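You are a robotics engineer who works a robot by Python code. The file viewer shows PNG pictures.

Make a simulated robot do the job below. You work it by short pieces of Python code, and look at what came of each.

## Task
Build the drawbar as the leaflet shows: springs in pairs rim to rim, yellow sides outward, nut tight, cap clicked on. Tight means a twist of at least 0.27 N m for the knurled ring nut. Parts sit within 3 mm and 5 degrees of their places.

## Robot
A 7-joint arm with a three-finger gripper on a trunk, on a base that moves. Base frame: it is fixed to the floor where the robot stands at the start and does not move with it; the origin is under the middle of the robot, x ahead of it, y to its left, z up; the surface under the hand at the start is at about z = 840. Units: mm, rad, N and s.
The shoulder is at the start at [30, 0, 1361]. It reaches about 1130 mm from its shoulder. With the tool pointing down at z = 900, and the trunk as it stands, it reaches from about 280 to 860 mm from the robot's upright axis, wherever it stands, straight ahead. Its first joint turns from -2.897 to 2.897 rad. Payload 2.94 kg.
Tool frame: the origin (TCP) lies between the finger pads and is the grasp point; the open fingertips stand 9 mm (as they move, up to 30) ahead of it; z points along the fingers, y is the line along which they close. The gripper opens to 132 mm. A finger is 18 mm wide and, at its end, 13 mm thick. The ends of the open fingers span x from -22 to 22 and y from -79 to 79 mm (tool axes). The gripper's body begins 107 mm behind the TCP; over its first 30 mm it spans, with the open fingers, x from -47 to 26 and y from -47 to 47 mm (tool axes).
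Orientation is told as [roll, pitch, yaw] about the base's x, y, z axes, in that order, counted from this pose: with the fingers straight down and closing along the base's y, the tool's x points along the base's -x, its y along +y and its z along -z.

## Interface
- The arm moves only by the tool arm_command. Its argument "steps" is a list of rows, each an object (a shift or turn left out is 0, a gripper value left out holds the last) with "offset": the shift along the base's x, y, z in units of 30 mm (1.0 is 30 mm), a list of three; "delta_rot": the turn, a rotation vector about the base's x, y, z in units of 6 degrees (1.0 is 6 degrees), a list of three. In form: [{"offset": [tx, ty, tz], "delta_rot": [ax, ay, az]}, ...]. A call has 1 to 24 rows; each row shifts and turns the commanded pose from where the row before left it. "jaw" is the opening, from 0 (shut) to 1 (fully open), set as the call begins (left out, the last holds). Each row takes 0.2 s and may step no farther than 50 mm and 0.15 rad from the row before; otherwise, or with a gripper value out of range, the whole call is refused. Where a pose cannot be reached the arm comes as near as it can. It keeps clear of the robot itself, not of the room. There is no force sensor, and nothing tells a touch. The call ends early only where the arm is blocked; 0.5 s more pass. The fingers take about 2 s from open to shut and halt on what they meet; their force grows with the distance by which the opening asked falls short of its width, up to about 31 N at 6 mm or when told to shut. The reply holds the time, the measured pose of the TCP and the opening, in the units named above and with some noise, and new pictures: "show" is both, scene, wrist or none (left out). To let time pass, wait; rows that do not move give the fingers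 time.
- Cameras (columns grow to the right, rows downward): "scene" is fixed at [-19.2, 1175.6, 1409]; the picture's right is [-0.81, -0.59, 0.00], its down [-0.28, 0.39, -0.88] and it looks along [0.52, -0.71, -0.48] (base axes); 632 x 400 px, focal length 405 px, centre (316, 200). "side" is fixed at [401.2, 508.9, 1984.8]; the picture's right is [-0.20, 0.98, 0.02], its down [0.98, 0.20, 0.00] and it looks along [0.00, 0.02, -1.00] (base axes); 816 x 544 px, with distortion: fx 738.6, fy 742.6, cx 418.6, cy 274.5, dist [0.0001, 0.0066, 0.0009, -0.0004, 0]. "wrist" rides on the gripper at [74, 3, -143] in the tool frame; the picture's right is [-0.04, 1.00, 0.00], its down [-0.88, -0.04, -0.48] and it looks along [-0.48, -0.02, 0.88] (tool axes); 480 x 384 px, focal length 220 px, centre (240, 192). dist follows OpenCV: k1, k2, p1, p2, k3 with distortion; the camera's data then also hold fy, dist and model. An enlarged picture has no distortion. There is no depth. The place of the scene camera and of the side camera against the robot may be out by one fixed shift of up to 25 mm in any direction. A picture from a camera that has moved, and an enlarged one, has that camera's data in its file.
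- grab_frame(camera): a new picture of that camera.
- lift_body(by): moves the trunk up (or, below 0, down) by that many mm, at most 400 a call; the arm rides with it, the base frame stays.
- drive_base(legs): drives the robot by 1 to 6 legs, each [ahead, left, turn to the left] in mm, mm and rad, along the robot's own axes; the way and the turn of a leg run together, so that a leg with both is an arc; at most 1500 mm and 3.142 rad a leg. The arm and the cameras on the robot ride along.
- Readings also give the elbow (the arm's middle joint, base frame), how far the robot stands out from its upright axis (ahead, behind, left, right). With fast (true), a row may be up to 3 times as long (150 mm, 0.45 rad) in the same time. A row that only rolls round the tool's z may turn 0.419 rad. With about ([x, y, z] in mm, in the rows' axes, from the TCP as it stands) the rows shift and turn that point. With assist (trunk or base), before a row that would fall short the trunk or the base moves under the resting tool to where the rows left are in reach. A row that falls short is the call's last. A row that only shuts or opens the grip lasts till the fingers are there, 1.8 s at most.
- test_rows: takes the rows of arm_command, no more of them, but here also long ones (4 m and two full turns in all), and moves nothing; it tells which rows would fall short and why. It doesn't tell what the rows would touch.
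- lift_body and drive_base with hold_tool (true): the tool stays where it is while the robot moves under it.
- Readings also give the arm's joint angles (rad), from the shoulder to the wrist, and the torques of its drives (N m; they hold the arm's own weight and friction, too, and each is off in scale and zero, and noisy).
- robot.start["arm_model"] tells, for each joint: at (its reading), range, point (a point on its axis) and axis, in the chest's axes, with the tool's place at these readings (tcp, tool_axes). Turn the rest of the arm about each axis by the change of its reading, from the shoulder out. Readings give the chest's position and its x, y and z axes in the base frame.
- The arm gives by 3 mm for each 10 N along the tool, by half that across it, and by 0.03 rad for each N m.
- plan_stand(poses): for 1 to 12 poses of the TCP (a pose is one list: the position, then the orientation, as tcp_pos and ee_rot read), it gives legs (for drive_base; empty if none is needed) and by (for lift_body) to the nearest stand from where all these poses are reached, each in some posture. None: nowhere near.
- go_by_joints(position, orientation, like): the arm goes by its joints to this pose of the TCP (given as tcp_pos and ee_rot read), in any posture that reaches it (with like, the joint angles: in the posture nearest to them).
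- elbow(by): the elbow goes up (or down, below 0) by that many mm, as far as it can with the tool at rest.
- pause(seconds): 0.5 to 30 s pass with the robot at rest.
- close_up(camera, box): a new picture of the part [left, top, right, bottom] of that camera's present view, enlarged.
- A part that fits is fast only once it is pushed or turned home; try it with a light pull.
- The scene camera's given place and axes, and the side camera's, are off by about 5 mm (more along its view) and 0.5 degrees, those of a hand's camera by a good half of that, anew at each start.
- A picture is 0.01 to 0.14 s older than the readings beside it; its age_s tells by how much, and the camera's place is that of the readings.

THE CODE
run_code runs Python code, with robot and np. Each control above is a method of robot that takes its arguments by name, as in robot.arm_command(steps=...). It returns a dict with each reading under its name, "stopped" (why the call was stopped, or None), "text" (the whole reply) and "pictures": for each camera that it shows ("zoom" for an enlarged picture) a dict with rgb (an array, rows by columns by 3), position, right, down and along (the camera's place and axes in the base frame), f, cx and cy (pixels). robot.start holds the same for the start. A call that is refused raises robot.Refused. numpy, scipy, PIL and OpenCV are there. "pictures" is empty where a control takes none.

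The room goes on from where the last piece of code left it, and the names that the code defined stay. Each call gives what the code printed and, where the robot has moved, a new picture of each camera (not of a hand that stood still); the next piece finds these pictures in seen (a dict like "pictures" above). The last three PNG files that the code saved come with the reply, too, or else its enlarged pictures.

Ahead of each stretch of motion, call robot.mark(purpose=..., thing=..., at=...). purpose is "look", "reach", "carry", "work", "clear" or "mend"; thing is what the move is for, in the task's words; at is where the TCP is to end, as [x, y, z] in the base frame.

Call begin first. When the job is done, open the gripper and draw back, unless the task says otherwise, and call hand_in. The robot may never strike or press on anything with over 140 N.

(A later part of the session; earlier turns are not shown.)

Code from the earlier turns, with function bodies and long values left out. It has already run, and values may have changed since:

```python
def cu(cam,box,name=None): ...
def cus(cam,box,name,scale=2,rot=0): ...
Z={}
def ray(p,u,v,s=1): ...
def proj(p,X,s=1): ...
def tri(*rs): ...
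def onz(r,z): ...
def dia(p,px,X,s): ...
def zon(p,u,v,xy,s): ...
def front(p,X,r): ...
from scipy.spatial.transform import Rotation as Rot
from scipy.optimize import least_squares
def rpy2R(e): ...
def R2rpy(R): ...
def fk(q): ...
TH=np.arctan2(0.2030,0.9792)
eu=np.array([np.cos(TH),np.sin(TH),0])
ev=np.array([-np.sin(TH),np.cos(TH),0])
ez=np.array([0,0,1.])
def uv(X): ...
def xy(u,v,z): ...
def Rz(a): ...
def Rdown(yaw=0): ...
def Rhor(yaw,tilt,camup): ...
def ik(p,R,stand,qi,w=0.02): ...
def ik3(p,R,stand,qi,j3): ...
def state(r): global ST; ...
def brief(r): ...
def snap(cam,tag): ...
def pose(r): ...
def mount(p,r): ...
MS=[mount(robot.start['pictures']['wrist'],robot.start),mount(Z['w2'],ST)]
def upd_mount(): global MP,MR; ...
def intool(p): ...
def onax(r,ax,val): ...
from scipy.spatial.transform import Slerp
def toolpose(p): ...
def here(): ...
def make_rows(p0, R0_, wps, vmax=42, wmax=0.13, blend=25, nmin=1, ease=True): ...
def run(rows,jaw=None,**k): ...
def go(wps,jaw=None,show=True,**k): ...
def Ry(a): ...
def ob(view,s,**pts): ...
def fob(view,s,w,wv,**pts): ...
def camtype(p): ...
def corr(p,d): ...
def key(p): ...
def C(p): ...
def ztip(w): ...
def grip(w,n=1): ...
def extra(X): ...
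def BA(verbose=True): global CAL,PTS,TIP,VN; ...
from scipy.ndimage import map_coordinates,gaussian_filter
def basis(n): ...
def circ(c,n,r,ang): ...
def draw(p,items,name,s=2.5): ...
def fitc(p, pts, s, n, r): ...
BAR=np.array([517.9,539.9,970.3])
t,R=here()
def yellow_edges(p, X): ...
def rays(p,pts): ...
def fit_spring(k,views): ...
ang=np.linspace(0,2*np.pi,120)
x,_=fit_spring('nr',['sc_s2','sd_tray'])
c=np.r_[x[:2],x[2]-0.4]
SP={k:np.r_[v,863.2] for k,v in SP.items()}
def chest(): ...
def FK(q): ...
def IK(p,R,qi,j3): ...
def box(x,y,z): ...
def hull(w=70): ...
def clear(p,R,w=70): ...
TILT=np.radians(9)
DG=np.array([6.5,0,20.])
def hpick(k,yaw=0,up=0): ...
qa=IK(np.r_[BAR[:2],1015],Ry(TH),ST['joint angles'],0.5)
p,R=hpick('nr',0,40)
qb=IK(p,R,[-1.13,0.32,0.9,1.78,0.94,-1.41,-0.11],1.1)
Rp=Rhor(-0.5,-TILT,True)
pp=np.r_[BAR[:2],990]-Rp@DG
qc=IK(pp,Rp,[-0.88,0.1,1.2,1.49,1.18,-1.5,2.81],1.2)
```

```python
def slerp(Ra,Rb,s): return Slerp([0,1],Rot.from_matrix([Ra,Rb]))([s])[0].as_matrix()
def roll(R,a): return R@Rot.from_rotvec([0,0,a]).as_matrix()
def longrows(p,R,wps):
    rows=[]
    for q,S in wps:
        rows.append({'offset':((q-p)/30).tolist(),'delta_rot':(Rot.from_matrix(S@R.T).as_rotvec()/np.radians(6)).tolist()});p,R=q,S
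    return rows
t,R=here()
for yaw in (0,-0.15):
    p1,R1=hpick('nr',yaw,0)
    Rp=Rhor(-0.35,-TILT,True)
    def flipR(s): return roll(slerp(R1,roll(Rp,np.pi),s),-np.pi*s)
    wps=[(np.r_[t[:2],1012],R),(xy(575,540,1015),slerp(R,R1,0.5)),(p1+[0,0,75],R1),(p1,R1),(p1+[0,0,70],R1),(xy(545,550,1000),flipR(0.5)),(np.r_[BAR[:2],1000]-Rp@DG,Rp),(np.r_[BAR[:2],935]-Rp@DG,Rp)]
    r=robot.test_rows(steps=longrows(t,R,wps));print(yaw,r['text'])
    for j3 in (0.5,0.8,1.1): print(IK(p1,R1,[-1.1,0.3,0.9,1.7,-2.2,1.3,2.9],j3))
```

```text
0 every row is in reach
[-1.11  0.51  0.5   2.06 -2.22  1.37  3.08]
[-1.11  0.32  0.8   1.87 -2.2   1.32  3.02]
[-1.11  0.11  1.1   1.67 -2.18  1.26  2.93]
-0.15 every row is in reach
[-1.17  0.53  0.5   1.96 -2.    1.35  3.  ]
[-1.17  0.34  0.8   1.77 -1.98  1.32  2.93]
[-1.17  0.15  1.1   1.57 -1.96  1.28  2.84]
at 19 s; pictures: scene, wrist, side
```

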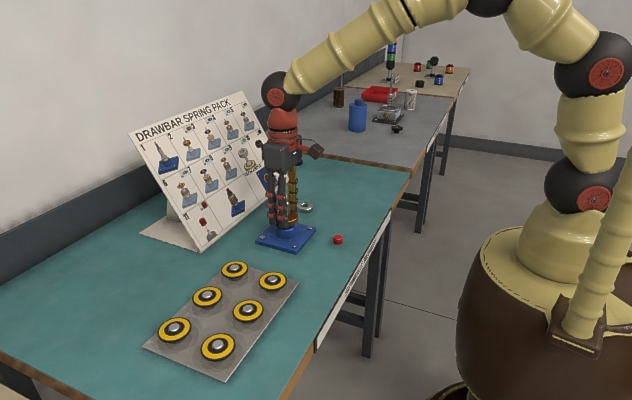

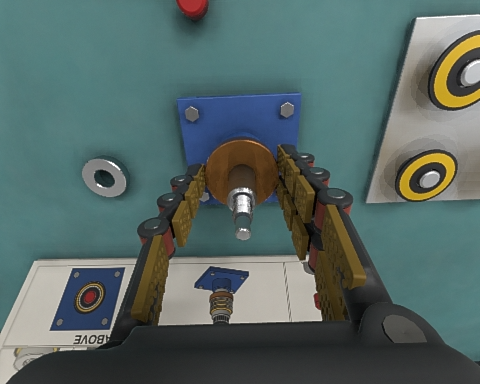

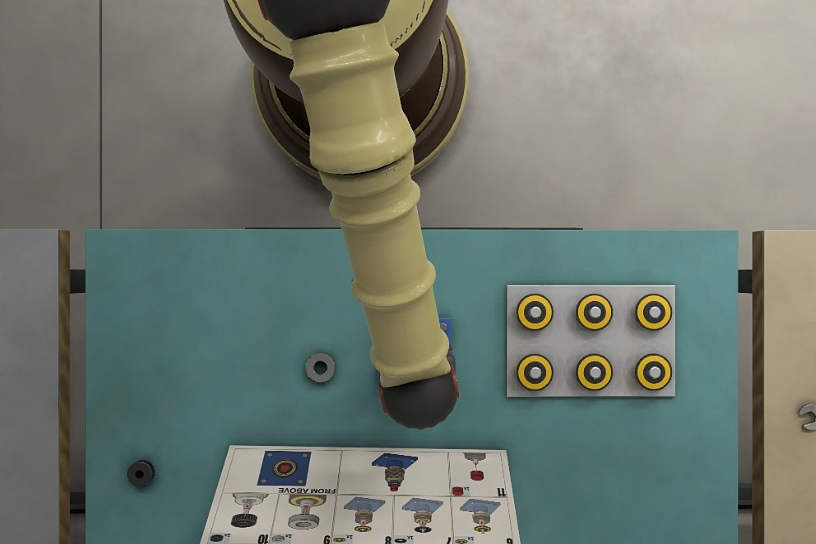

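```python
robot.mark(purpose='clear',thing='bronze ring',at=[518,540,1010])
grip(68)
t,R=here()
go([(np.r_[t[:2],1010],R)])
YP=-0.18
p1,R1=hpick('nr',YP,0)
robot.mark(purpose='reach',thing='spring',at=p1.tolist())
t,R=here()
wps=[(xy(590,510,1020),slerp(R,R1,0.4)),(p1+[0,0,85],R1),(p1+[0,0,32],R1)]
for s in np.linspace(0,1,6): print(clear(wps[0][0]*(1-s)+wps[1][0]*s,slerp(wps[0][1],R1,s)),end=' ')
go(wps,wmax=0.11)
Z['sc_8']=cus('scene',[225,225,385,335],'a.png',2)
Z['sd_8']=cus('side',[460,130,660,360],'b.png',1.5)
Z['sc_8b']=cus('scene',[240,175,345,255],'c.png',2)
```

```text
t 20.0 tcp [516.2, 539.8, 920.9] uv [615.03 423.77 920.9 ] rot [-0.001, 0.008, 0.207] w 67.8 stopped None
  q [-0.419, 0.208, 0.576, 1.386, 0.002, 0.976, 0.216] tau [-1.46, -25.46, -23.48, -6.48, 0.09, -0.08, -0.04]
t 21.2 tcp [519.3, 539.3, 1009.6] uv [ 617.96  422.66 1009.6 ] rot [-0.001, 0.006, 0.208] w 67.8 stopped None
  q [-0.415, 0.166, 0.489, 1.346, 0.002, 1.145, 0.213] tau [-2.04, -23.98, -23.17, -6.61, 0.04, -0.21, 0.15]
  err [ 0.87 -0.37 -0.71] [0.08 0.01 0.02]
(142, 43, 214) (130, 55, 219) (118, 70, 225) (108, 90, 233) (94, 111, 235) (60, 134, 237) t 24.9 tcp [398.8, 703.4, 906.1] uv [533.28 607.8  906.1 ] rot [0.037, -1.415, -0.013] w 67.8 stopped None
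  q [-1.178, -0.211, 1.525, 1.271, -1.848, 1.223, 2.609] tau [-1.17, -19.33, -22.6, -4.65, -1.09, 1.57, 0.21]
  err [-1.96  0.93  1.46] [ 0.36 -0.1   0.1 ]
at 25 s; pictures: scene, wrist, side, a.png, b.png, c.png
```

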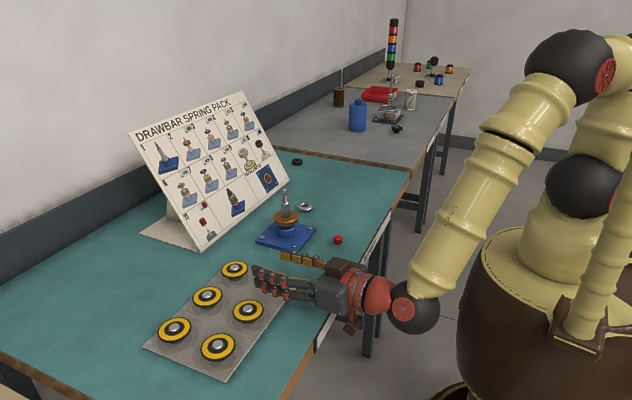

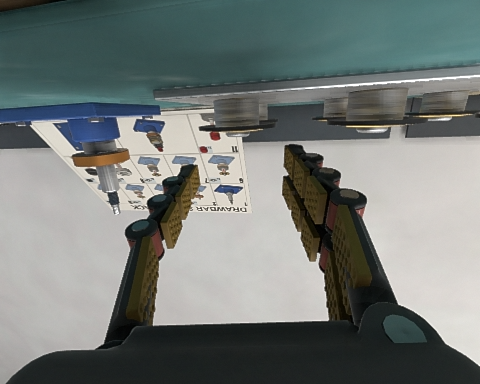

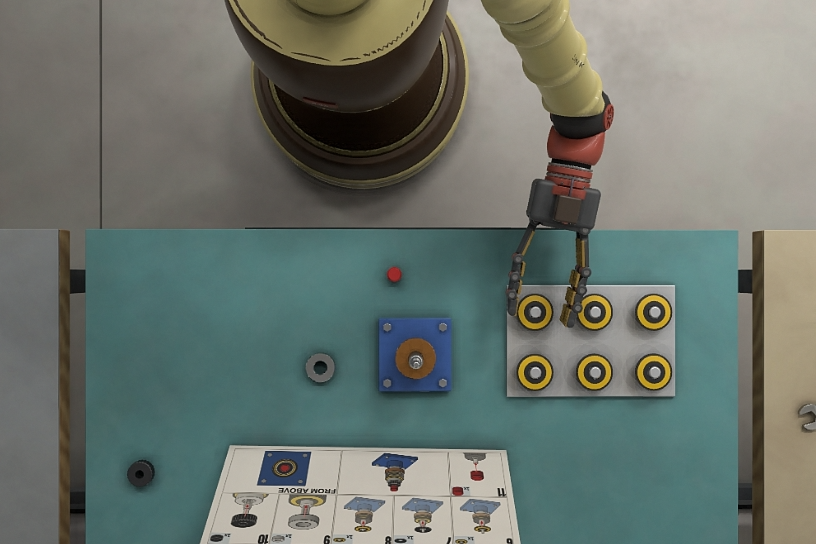

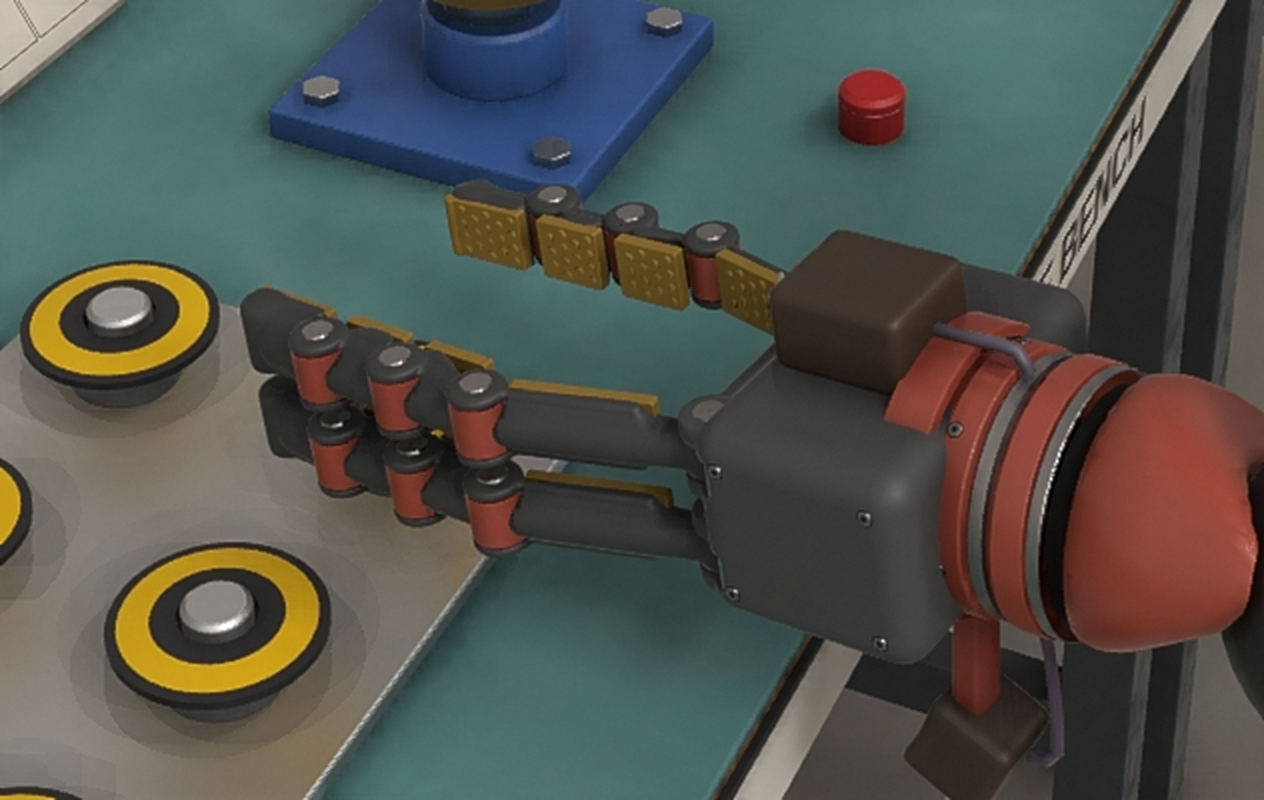

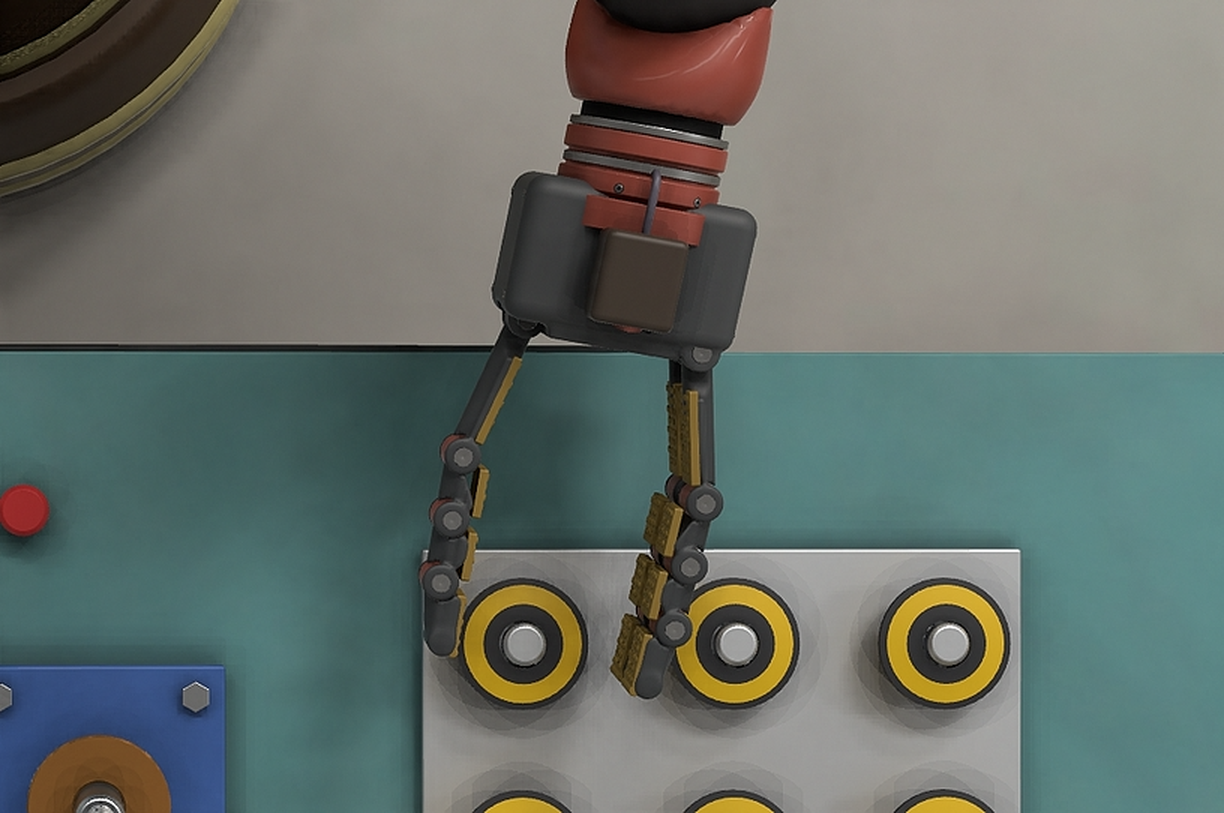

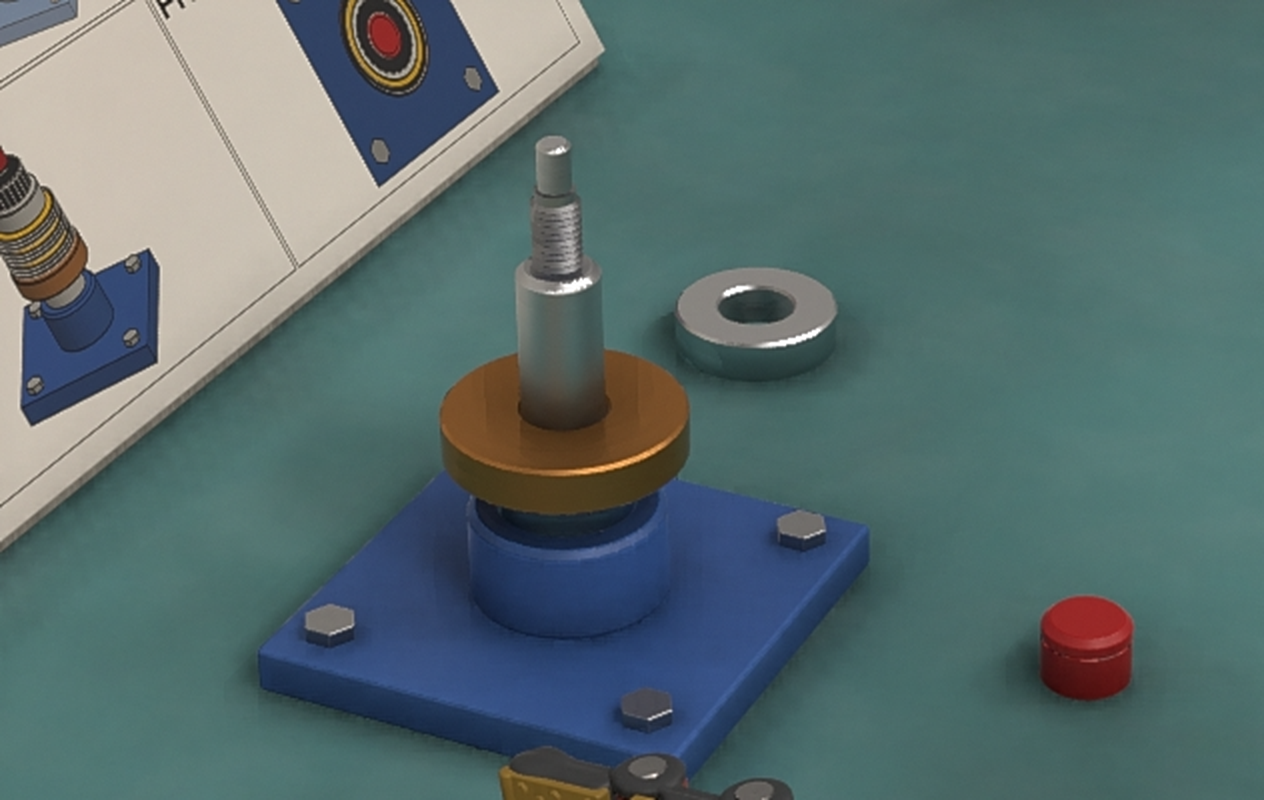

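```python
Z['w8']=cu('wrist',[170,90,330,218]);w=C(Z['w8'])
t,R=toolpose(Z['w8'])
ang=np.linspace(0,2*np.pi,80)
def padpts(t,R,wd):
    P=[]
    for xs,sy in (((4,22),1),((-22,-4),1),((-9,9),-1)):
        for x in xs:
            for z in np.linspace(0,26,8): P.append(t+R@[x,sy*(wd/2+0.24),ztip(wd)-z])
    return np.array(P)
c=SP['nr']
draw(w,[(circ(c+[0,0,1.2],ez,27.9,ang),'lime'),(circ(c-[0,0,1.2],ez,27.9,ang),'red'),(padpts(t,R,67.8),'cyan'),(circ(np.r_[c[:2],844.2],ez,15,ang),'cyan')],'a.png')
Z['w8_bar']=cu('wrist',[40,100,180,230]);w=C(Z['w8_bar'])
draw(w,[(circ(np.r_[BAR[:2],z],ez,r_,ang),col) for z,r_,col in ((970.3,3,'red'),(936,9.5,'red'),(888.5,29,'lime'),(899.5,29,'lime'))],'b.png')
sc,sd=C(Z['sc_8']),C(Z['sd_8'])
def tt(a,b):
    X,e=tri(ray(sc,*a,2),ray(sd,*b,1.5));return R.T@(X-t),np.round(e,1)
for n,a,b in [('kB1',(317,331),(675,629)),('kB2',(394,357),(688,566)),('kB3',(476,385),(706,502)),('kT1',(553,195),(442,582)),('kT3',(711,233),(463,455)),('box_f-',(838,232),(590,320)),('box_b-',(960,258),(606,232)),('box_f+',(775,290),(672,331)),('box_b+',(897,322),(688,245))]: print(n,*tt(a,b))
draw(sc,[(padpts(t,R,67.8),'cyan'),(t+hull(68)@R.T,'lime')],'c.png',2)
```

```text
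kB1 [-21.82  46.48  -0.22] [0. 0.]
kB2 [-21.27  46.55 -25.82] [0.3 0.3]
kB3 [-21.62  47.93 -52.52] [0. 0.]
kT1 [ -9.03 -46.92  -0.43] [0.2 0.2]
kT3 [ -8.67 -48.55 -52.37] [0.1 0.1]
box_f- [ -43.09  -16.09 -116.45] [0.4 0.4]
box_b- [ -43.82  -16.87 -150.2 ] [0. 0.]
box_f+ [ -45.71   14.86 -118.49] [1. 1.]
box_b+ [ -45.44   14.27 -151.44] [0.6 0.6]
at 25 s; pictures: a.png, b.png, c.png
```

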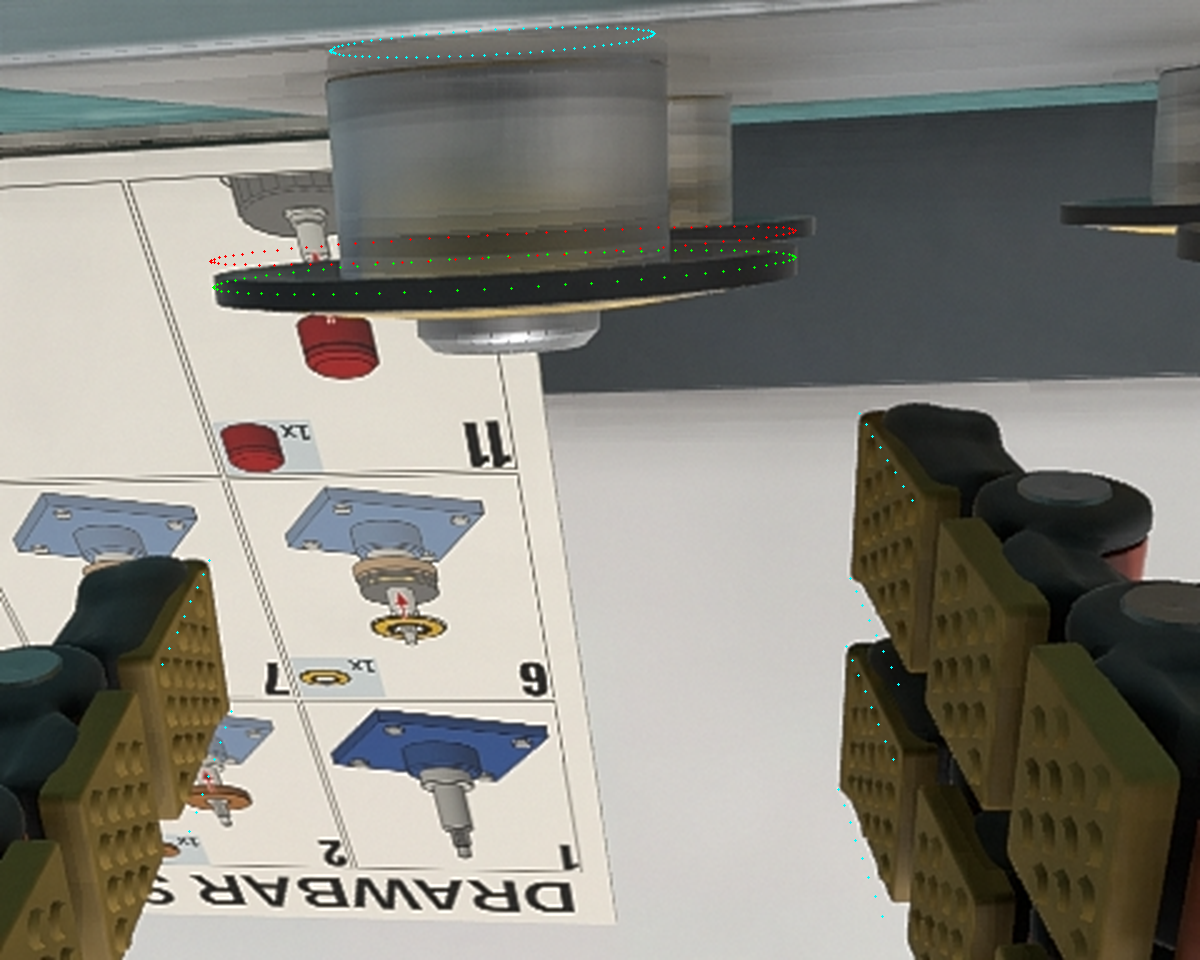

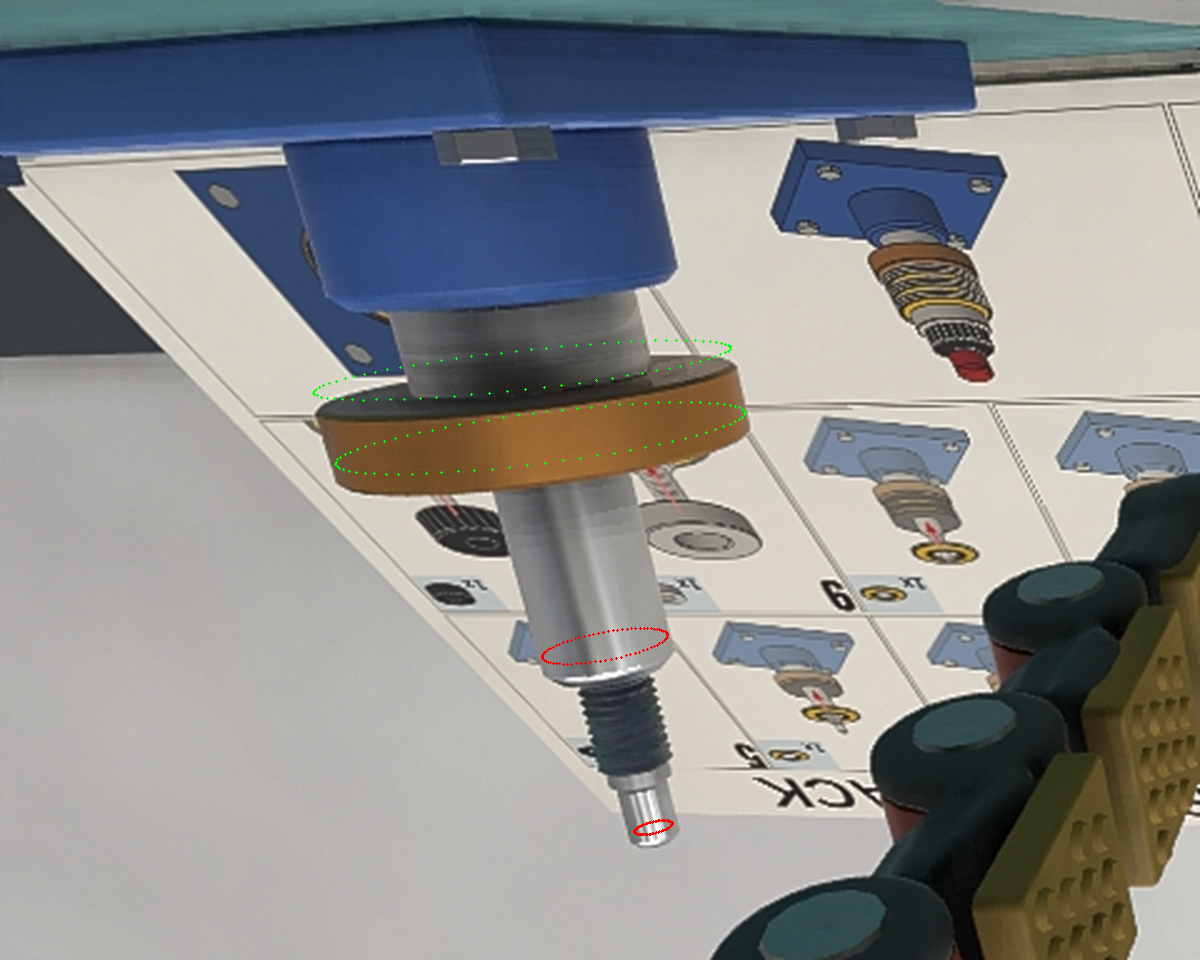

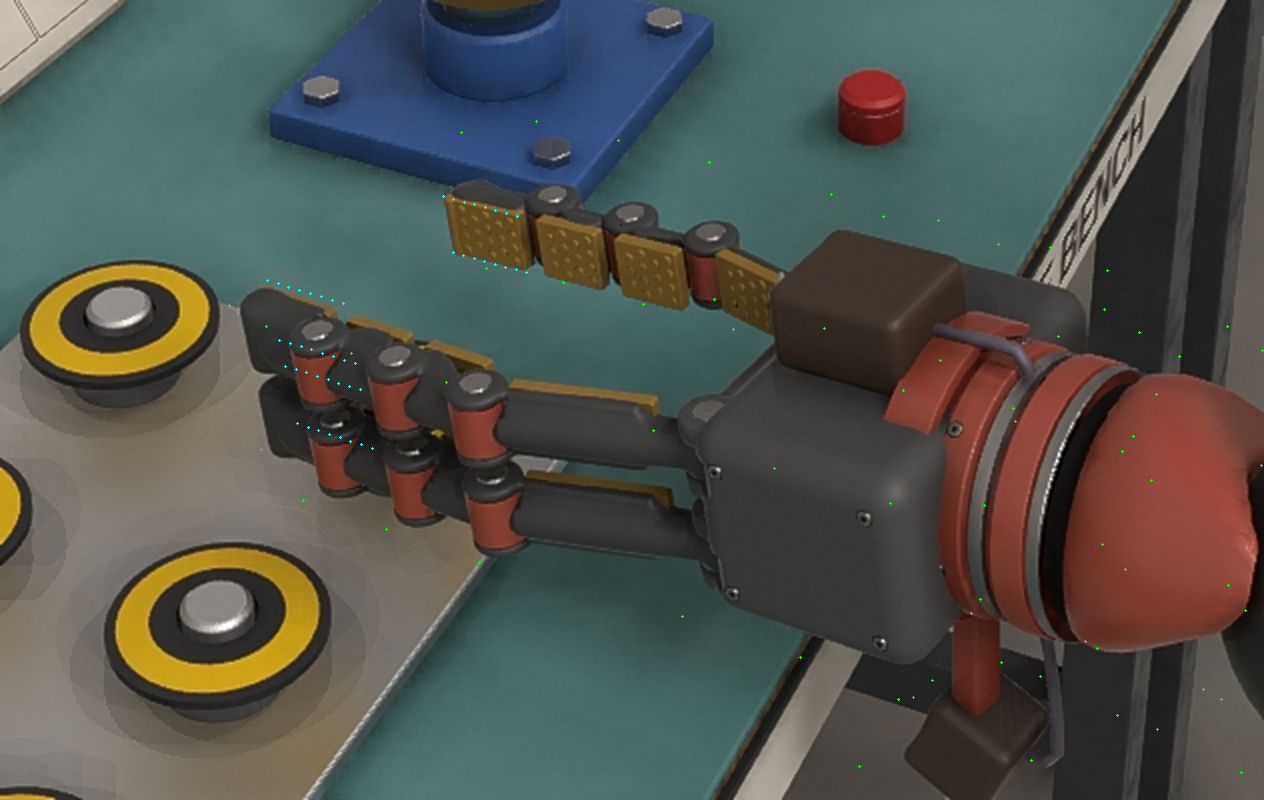

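```python
w=C(Z['w8']);t,R=toolpose(Z['w8'])
def fit_edge(p,L,Rr,s=2.5,r=27.9,x0=None):
    # L,Rr: mid-thickness silhouette ends of a level disc
    (o,a),(o,b)=ray(p,*L,s),ray(p,*Rr,s)
    ah=a/np.linalg.norm(a[:2]);bh=b/np.linalg.norm(b[:2])
    half=np.arccos(ah[:2]@bh[:2])/2;D=r/np.sin(half);m=(ah+bh)[:2];m/=np.linalg.norm(m)
    T=D*np.cos(half);return np.r_[o[:2]+m*D,o[2]+T*(ah[2]+bh[2])/2],T*(ah[2]-bh[2])
c,dz=fit_edge(w,(215.5,289),(796,258.5));print(c,dz,c-SP['nr'],'tool',R.T@(c-t))
ob('w8_bar',2.5,bar=(654,841)); ob('w8',2.5,nr=(510,346))
fob('w8',2.5,68,'w8',Au=(861,416),Al=(853,580),Bu=(849,649),Bl=(841,787),Tu=(207,563),Tl=(229,712))
fob('sc_8',2,68,'w8',Tl=(446,196),Tu=(453,251))
print(np.array([m[0] for m in MS]));upd_mount()
BA()
w=C(Z['w8']);t,R=toolpose(Z['w8'])
c,dz=fit_edge(w,(215.5,289),(796,258.5));print(c,dz,c-SP['nr'],'tool',R.T@(c-t))
```

```text
[418.03 703.32 864.54] 0.00937357774589891 [0.33 0.12 1.34] tool [37.92 -1.17 27.19]
[[  73.59    2.56 -142.76]
 [  74.57    2.46 -143.26]
 [  73.95    4.42 -141.56]
 [  74.56    2.95 -141.44]
 [  73.95    2.6  -142.63]
 [  74.95    3.22 -142.04]
 [  71.97    1.35 -142.31]
 [  75.9     3.12 -142.15]
 [  74.36    2.93 -144.08]]
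   w1_bar bar [ 3.08 -0.18]
   sc_g Tu [-4.68  2.21]
   sc_3 Tu [-3.12 -0.51]
   sc_8 Tl [-4.16  3.57]
   sc_8 Tu [-0.87  4.23]
rms 0.6435747163473317 e,g 0.0323398901045051 0.6132453986974483 tip {68: np.float64(27.714298092028816), 80: np.float64(26.239114995422867), 132: np.float64(8.473257551395067)}
wrist [-0.96 -1.09  5.14 -2.11  2.68  1.21] [0.17 0.29 0.46 1.07 0.85 0.85]
scene [ 8.14 12.84 16.9   4.07  2.31 -0.16] [1.3  1.22 1.3  1.2  1.21 1.23]
side [-11.27   0.19  13.23   5.64   3.02  -0.78] [1.24 1.45 1.14 1.31 1.09 1.05]
b_fl [549.93 589.72 855.7 ] [0.37 0.32 0.45] [658.19 465.81 855.7 ]
b_fr [566.78 507.56 855.71] [0.34 0.3  0.45] [658.01 381.94 855.71]
b_nl [467.58 572.83 855.73] [0.35 0.29 0.44] [574.13 465.98 855.73]
b_nr [484.54 490.59 855.72] [0.31 0.27 0.44] [574.04 382.01 855.72]
bar [517.29 540.05 971.56] [0.32 0.27 0.47] [616.15 423.8  971.56]
bronze [473.67 177.57 851.96] [0.36 0.33 0.65] [499.86  77.72 851.96]
c_fl [498.93 944.06 845.83] [0.65 0.63 0.51] [680.19 823.12 845.83]
c_fr [551.37 690.97 845.95] [0.45 0.41 0.52] [680.16 564.66 845.95]
c_nl [334.13 909.81 845.97] [0.65 0.59 0.51] [511.86 823.04 845.97]
c_nr [386.7  656.76 845.74] [0.43 0.36 0.49] [511.97 564.58 845.74]
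cap [404.48 484.87 855.44] [0.34 0.31 0.51] [494.49 392.67 855.44]
fl [468.37 897.61 870.69] [0.61 0.57 0.43] [640.83 783.84 870.69]
fm [486.48 809.45 870.67] [0.52 0.47 0.43] [640.67 693.84 870.67]
fr [504.84 721.41 870.66] [0.45 0.4  0.43] [640.77 603.91 870.66]
nl [380.49 879.42 870.68] [0.61 0.55 0.43] [551.09 783.88 870.68]
nm [398.69 791.21 870.66] [0.53 0.47 0.43] [551.   693.81 870.66]
nr [416.83 703.33 870.67] [0.44 0.35 0.41] [550.92 604.07 870.67]
nut [773.92 171.72 853.73] [0.58 0.52 0.76] [792.67  11.05 853.73]
steel [564.82 403.74 851.43] [0.35 0.29 0.51] [635.02 280.68 851.43]
[[-0.23 -0.49  0.18  0.8   0.34  0.1 ]
 [-0.44 -0.01 -0.09 -0.06 -0.57  0.06]
 [ 0.34 -0.13  0.22  0.29  0.34  1.14]
 [ 0.37 -0.43 -0.12  0.99 -0.26 -1.88]
 [-0.13  0.26 -0.45 -0.89 -0.24 -0.27]
 [ 0.04  0.27 -0.07 -0.77  0.42  0.78]]
[417.21 703.37 864.25] 0.02102512178219434 [-0.49  0.17  1.05] tool [38.41 -1.14 26.3 ]
at 25 s; pictures: none, as the robot has not moved
```

```python
for k in SP: SP[k]=np.r_[PTS[k][:2]+[0.15,0],864.6]
BAR=PTS['bar'].copy()
SP['nr']=np.array([417.2,703.35,864.4])
p1,R1=hpick('nr',YP,0)
go([(p1+[0,0,15],R1),(p1,R1)],vmax=12,blend=3)
def hcheck(k,wd,bs,bd):
    t,R=here();print('rim in tool',R.T@(SP[k]-t))
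    sc=C(cu('scene',bs));sd=C(cu('side',bd))
    draw(sc,[(padpts(t,R,wd),'cyan')],'a.png',2)
    draw(sd,[(padpts(t,R,wd),'cyan')],'b.png',1.5)
    return sc,sd
sc,sd=hcheck('nr',68,[235,252,325,312],[490,260,610,345])
```

```text
t 26.1 tcp [400.6, 703.5, 872.1] uv [535.07 607.53 872.1 ] rot [-0.014, -1.419, 0.038] w 67.8 stopped None
  q [-1.175, -0.134, 1.555, 1.211, -1.868, 1.239, 2.653] tau [-1.31, -19.04, -23.62, -4.93, -1.16, 1.78, 0.15]
  err [ 1.53  1.78 -1.43] [-0.08 -0.27  0.12]
rim in tool [ 5.42 -1.77 18.19]
at 26 s; pictures: scene, wrist, side, a.png, b.png
```

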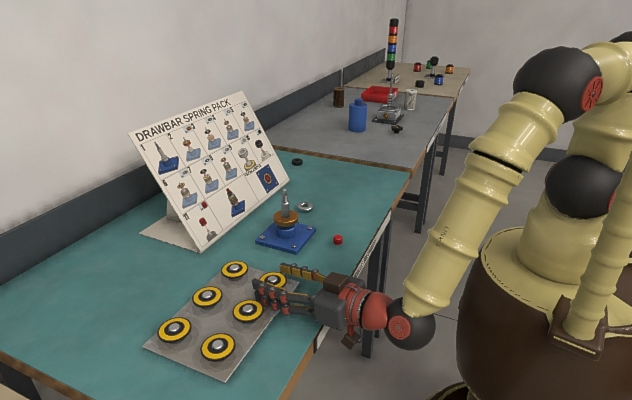

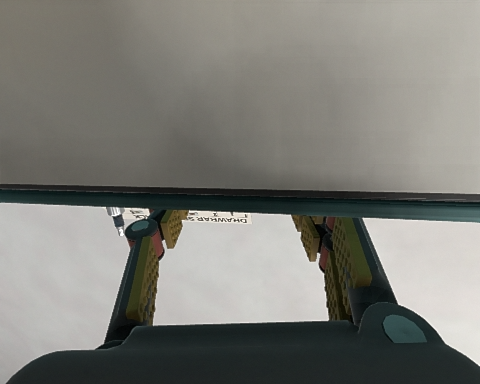

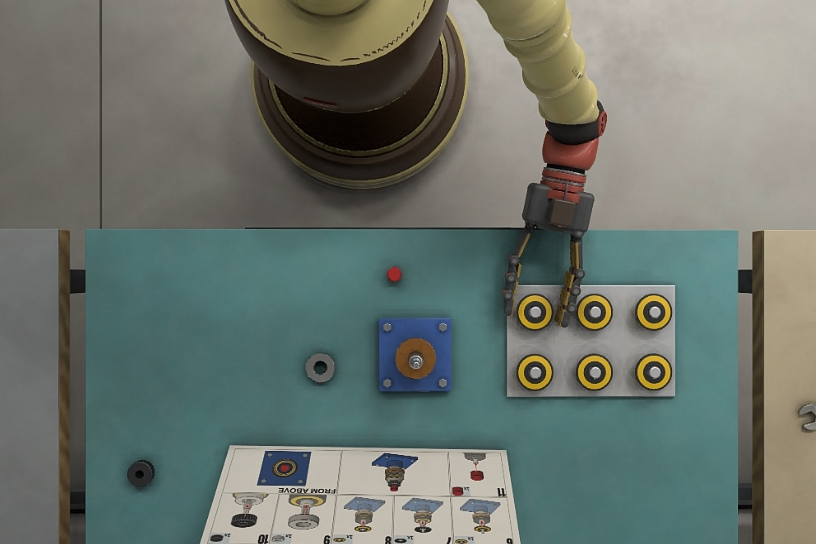

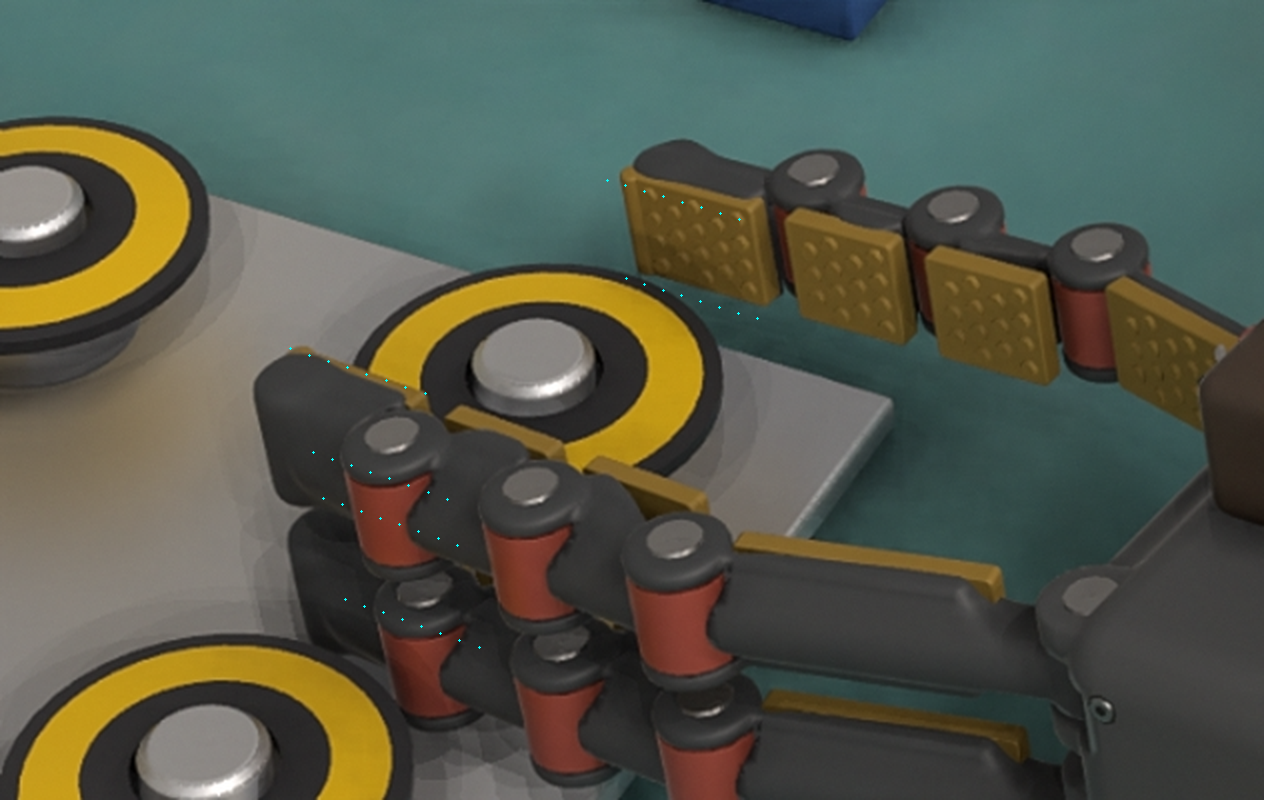

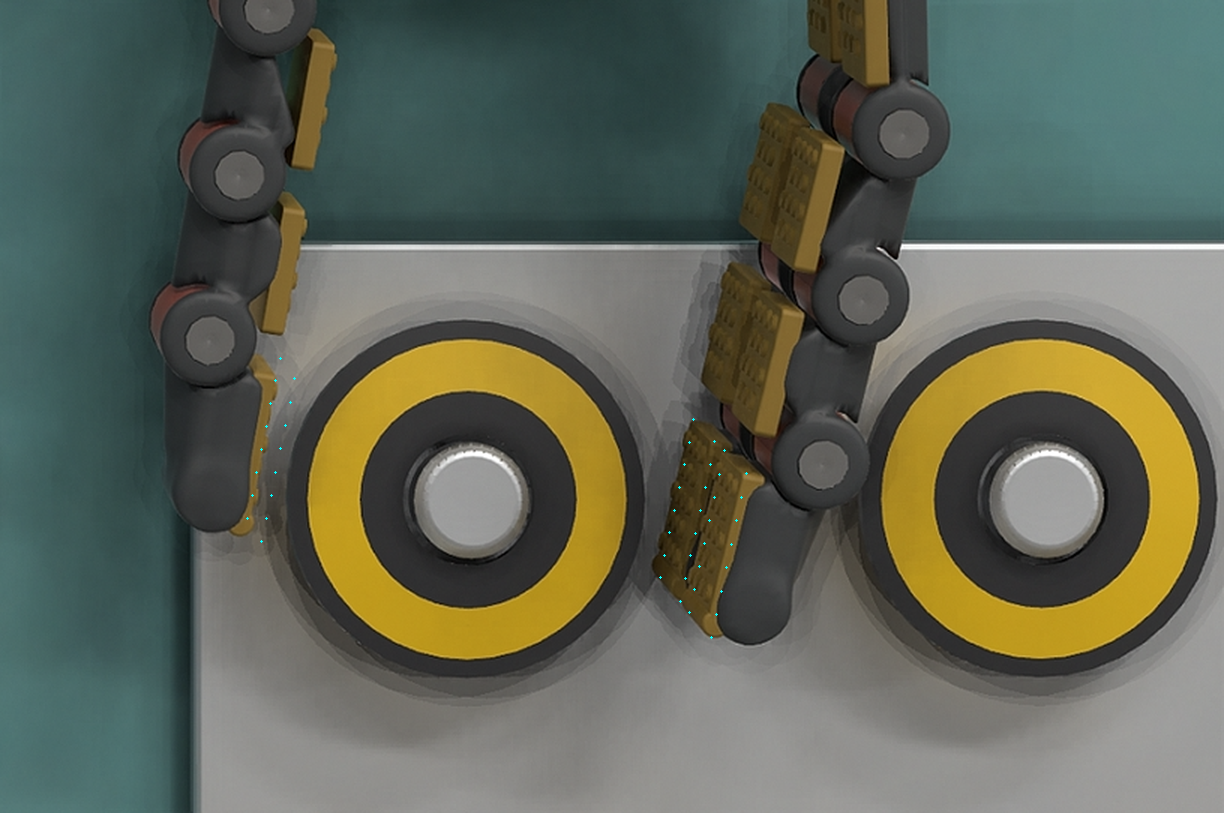

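```python
t,R=here()
kn=[('kB1',(391,435),(823,465)),('kB2',(530,486),(863,300)),('kB3',(675,539),(903,133)),('kT1',(813,169),(211,340)),('kT2',(953,206),(239,175))]
K={}
for n,a,b in kn:
    X,e=tri(ray(sc,*a,2),ray(sd,*b,1.5));K[n]=X;print(n,R.T@(X-t),np.round(e,1))
yT=np.mean([(R.T@(K[n]-t))[1] for n in('kT1','kT2')]);yB=np.mean([(R.T@(K[n]-t))[1] for n in('kB1','kB2')]);y0=(yT+yB)/2
print('y0',y0)
def tool_ray(p,u,v,s): 
    o,d=ray(p,u,v,s);return R.T@(o-t),R.T@d
for n,pt in {'Tl':(622,172),'Tu':(638,272),'T2l':(790,214),'T2u':(805,313),'T1 base l':(757,200),'T1 base u':(769,304)}.items(): print(n,onax(tool_ray(sc,*pt,2),1,y0-34.2))
print('rim',R.T@(SP['nr']-t), fit_spring('nr',['sc_s2','sd_tray'])[0])
```

```text
kB1 [-23.28  45.18  -1.75] [0. 0.]
kB2 [-23.25  45.84 -27.75] [0. 0.]
kB3 [-23.23  46.46 -53.83] [0.1 0.1]
kT1 [-10.47 -48.21  -1.98] [0.1 0.1]
kT2 [-10.3  -49.02 -27.91] [0.1 0.1]
y0 -1.5543288361526209
Tl [-10.09 -35.75  25.91]
Tu [  8.36 -35.75  26.56]
T2l [-11.42 -35.75  -7.2 ]
T2u [  6.45 -35.75  -6.7 ]
T1 base l [-12.25 -35.75  -1.03]
T1 base u [  6.82 -35.75   0.33]
rim [ 5.42 -1.77 18.19] [417.09 703.23 866.25 867.31  25.    16.86]
at 26 s; pictures: none, as the robot has not moved
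```

```python
grip(52)
sc,sd=hcheck('nr',55,[235,252,325,312],[490,260,610,345])
```

```text
t 27.1 tcp [400.8, 703.1, 872.9] uv [535.18 607.1  872.9 ] rot [-0.023, -1.417, 0.049] w 55.4 stopped None
  q [-1.173, -0.134, 1.553, 1.211, -1.868, 1.237, 2.649] tau [-1.46, -19.66, -23.12, -4.14, -1.18, 1.77, 0.2]
rim in tool [ 5.91 -1.84 17.21]
at 27 s; pictures: scene, wrist, side, a.png, b.png
```

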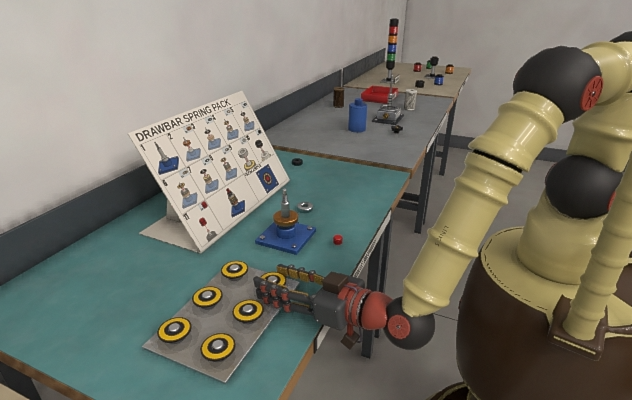

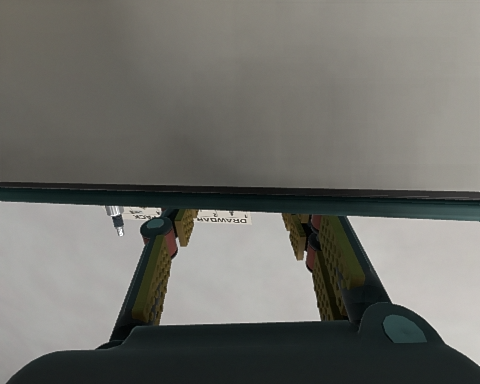

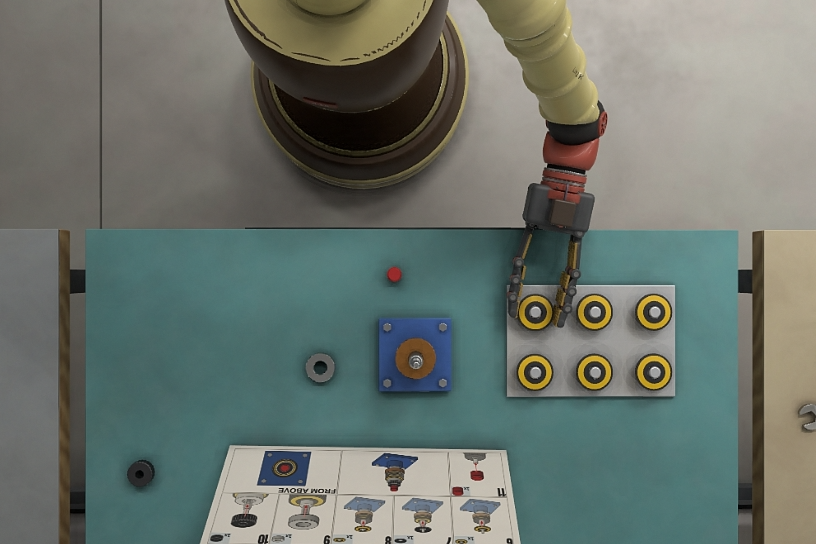

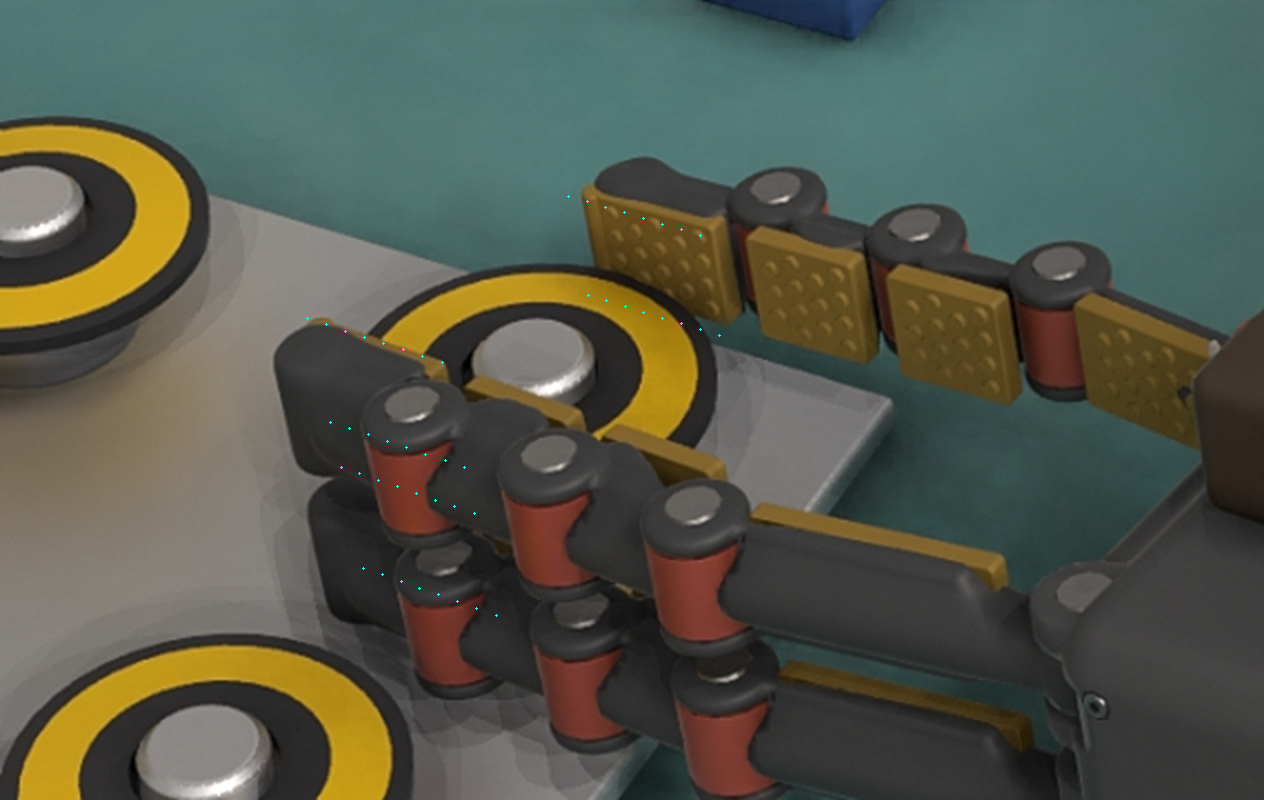

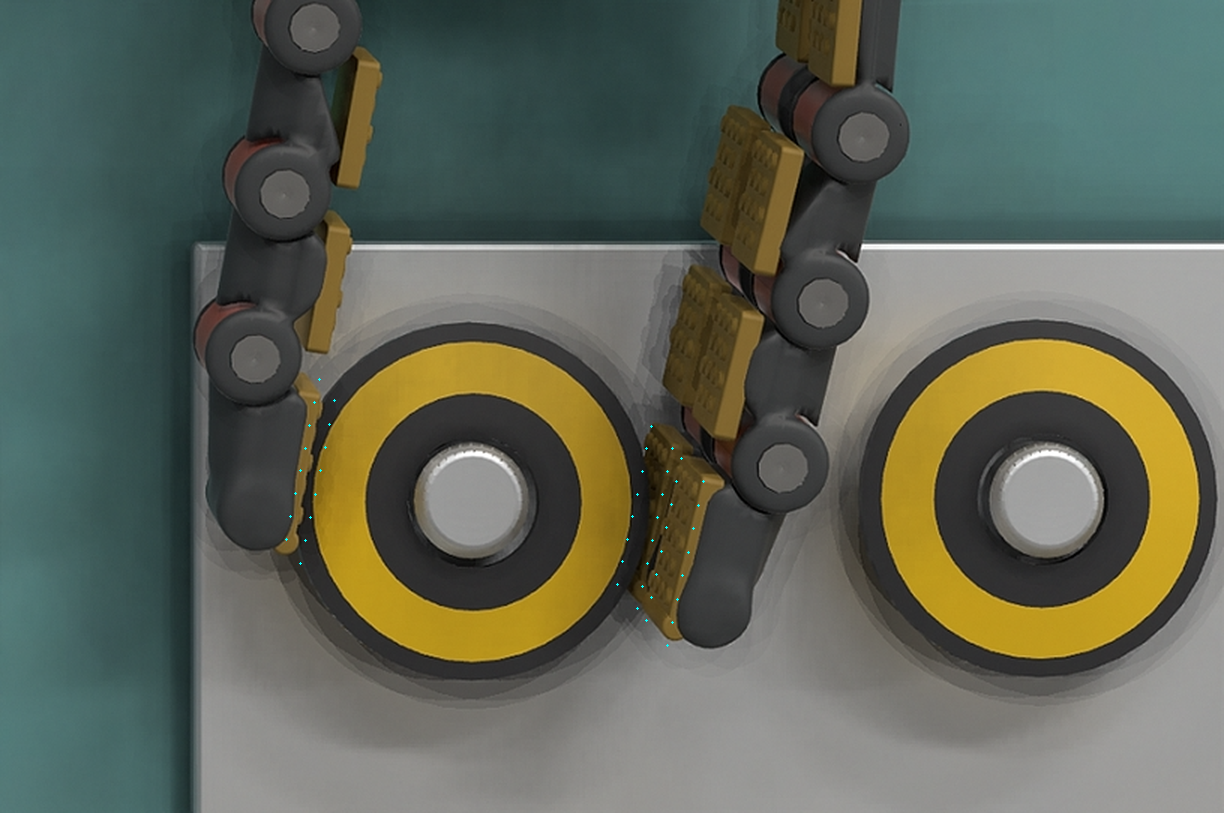

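```python
robot.mark(purpose='carry',thing='spring',at=[500,545,935])
t,R=here()
go([(t+[0,0,60],R)],vmax=22)
Z['w9']=cus('wrist',[180,115,310,219],'a.png',2.5)
Z['sc_9']=cus('scene',[235,225,325,290],'b.png',2)
```

```text
t 28.3 tcp [399.7, 702.4, 934.0] uv [533.96 606.64 934.  ] rot [-0.023, -1.416, 0.051] w 55.4 stopped None
  q [-1.173, -0.265, 1.496, 1.311, -1.834, 1.211, 2.555] tau [-1.17, -18.66, -23.8, -5.92, -1.37, 1.84, 0.18]
  err [-0.86 -2.16  1.18] [-0.07  0.05  0.1 ]
at 28 s; pictures: scene, wrist, side, a.png, b.png
```

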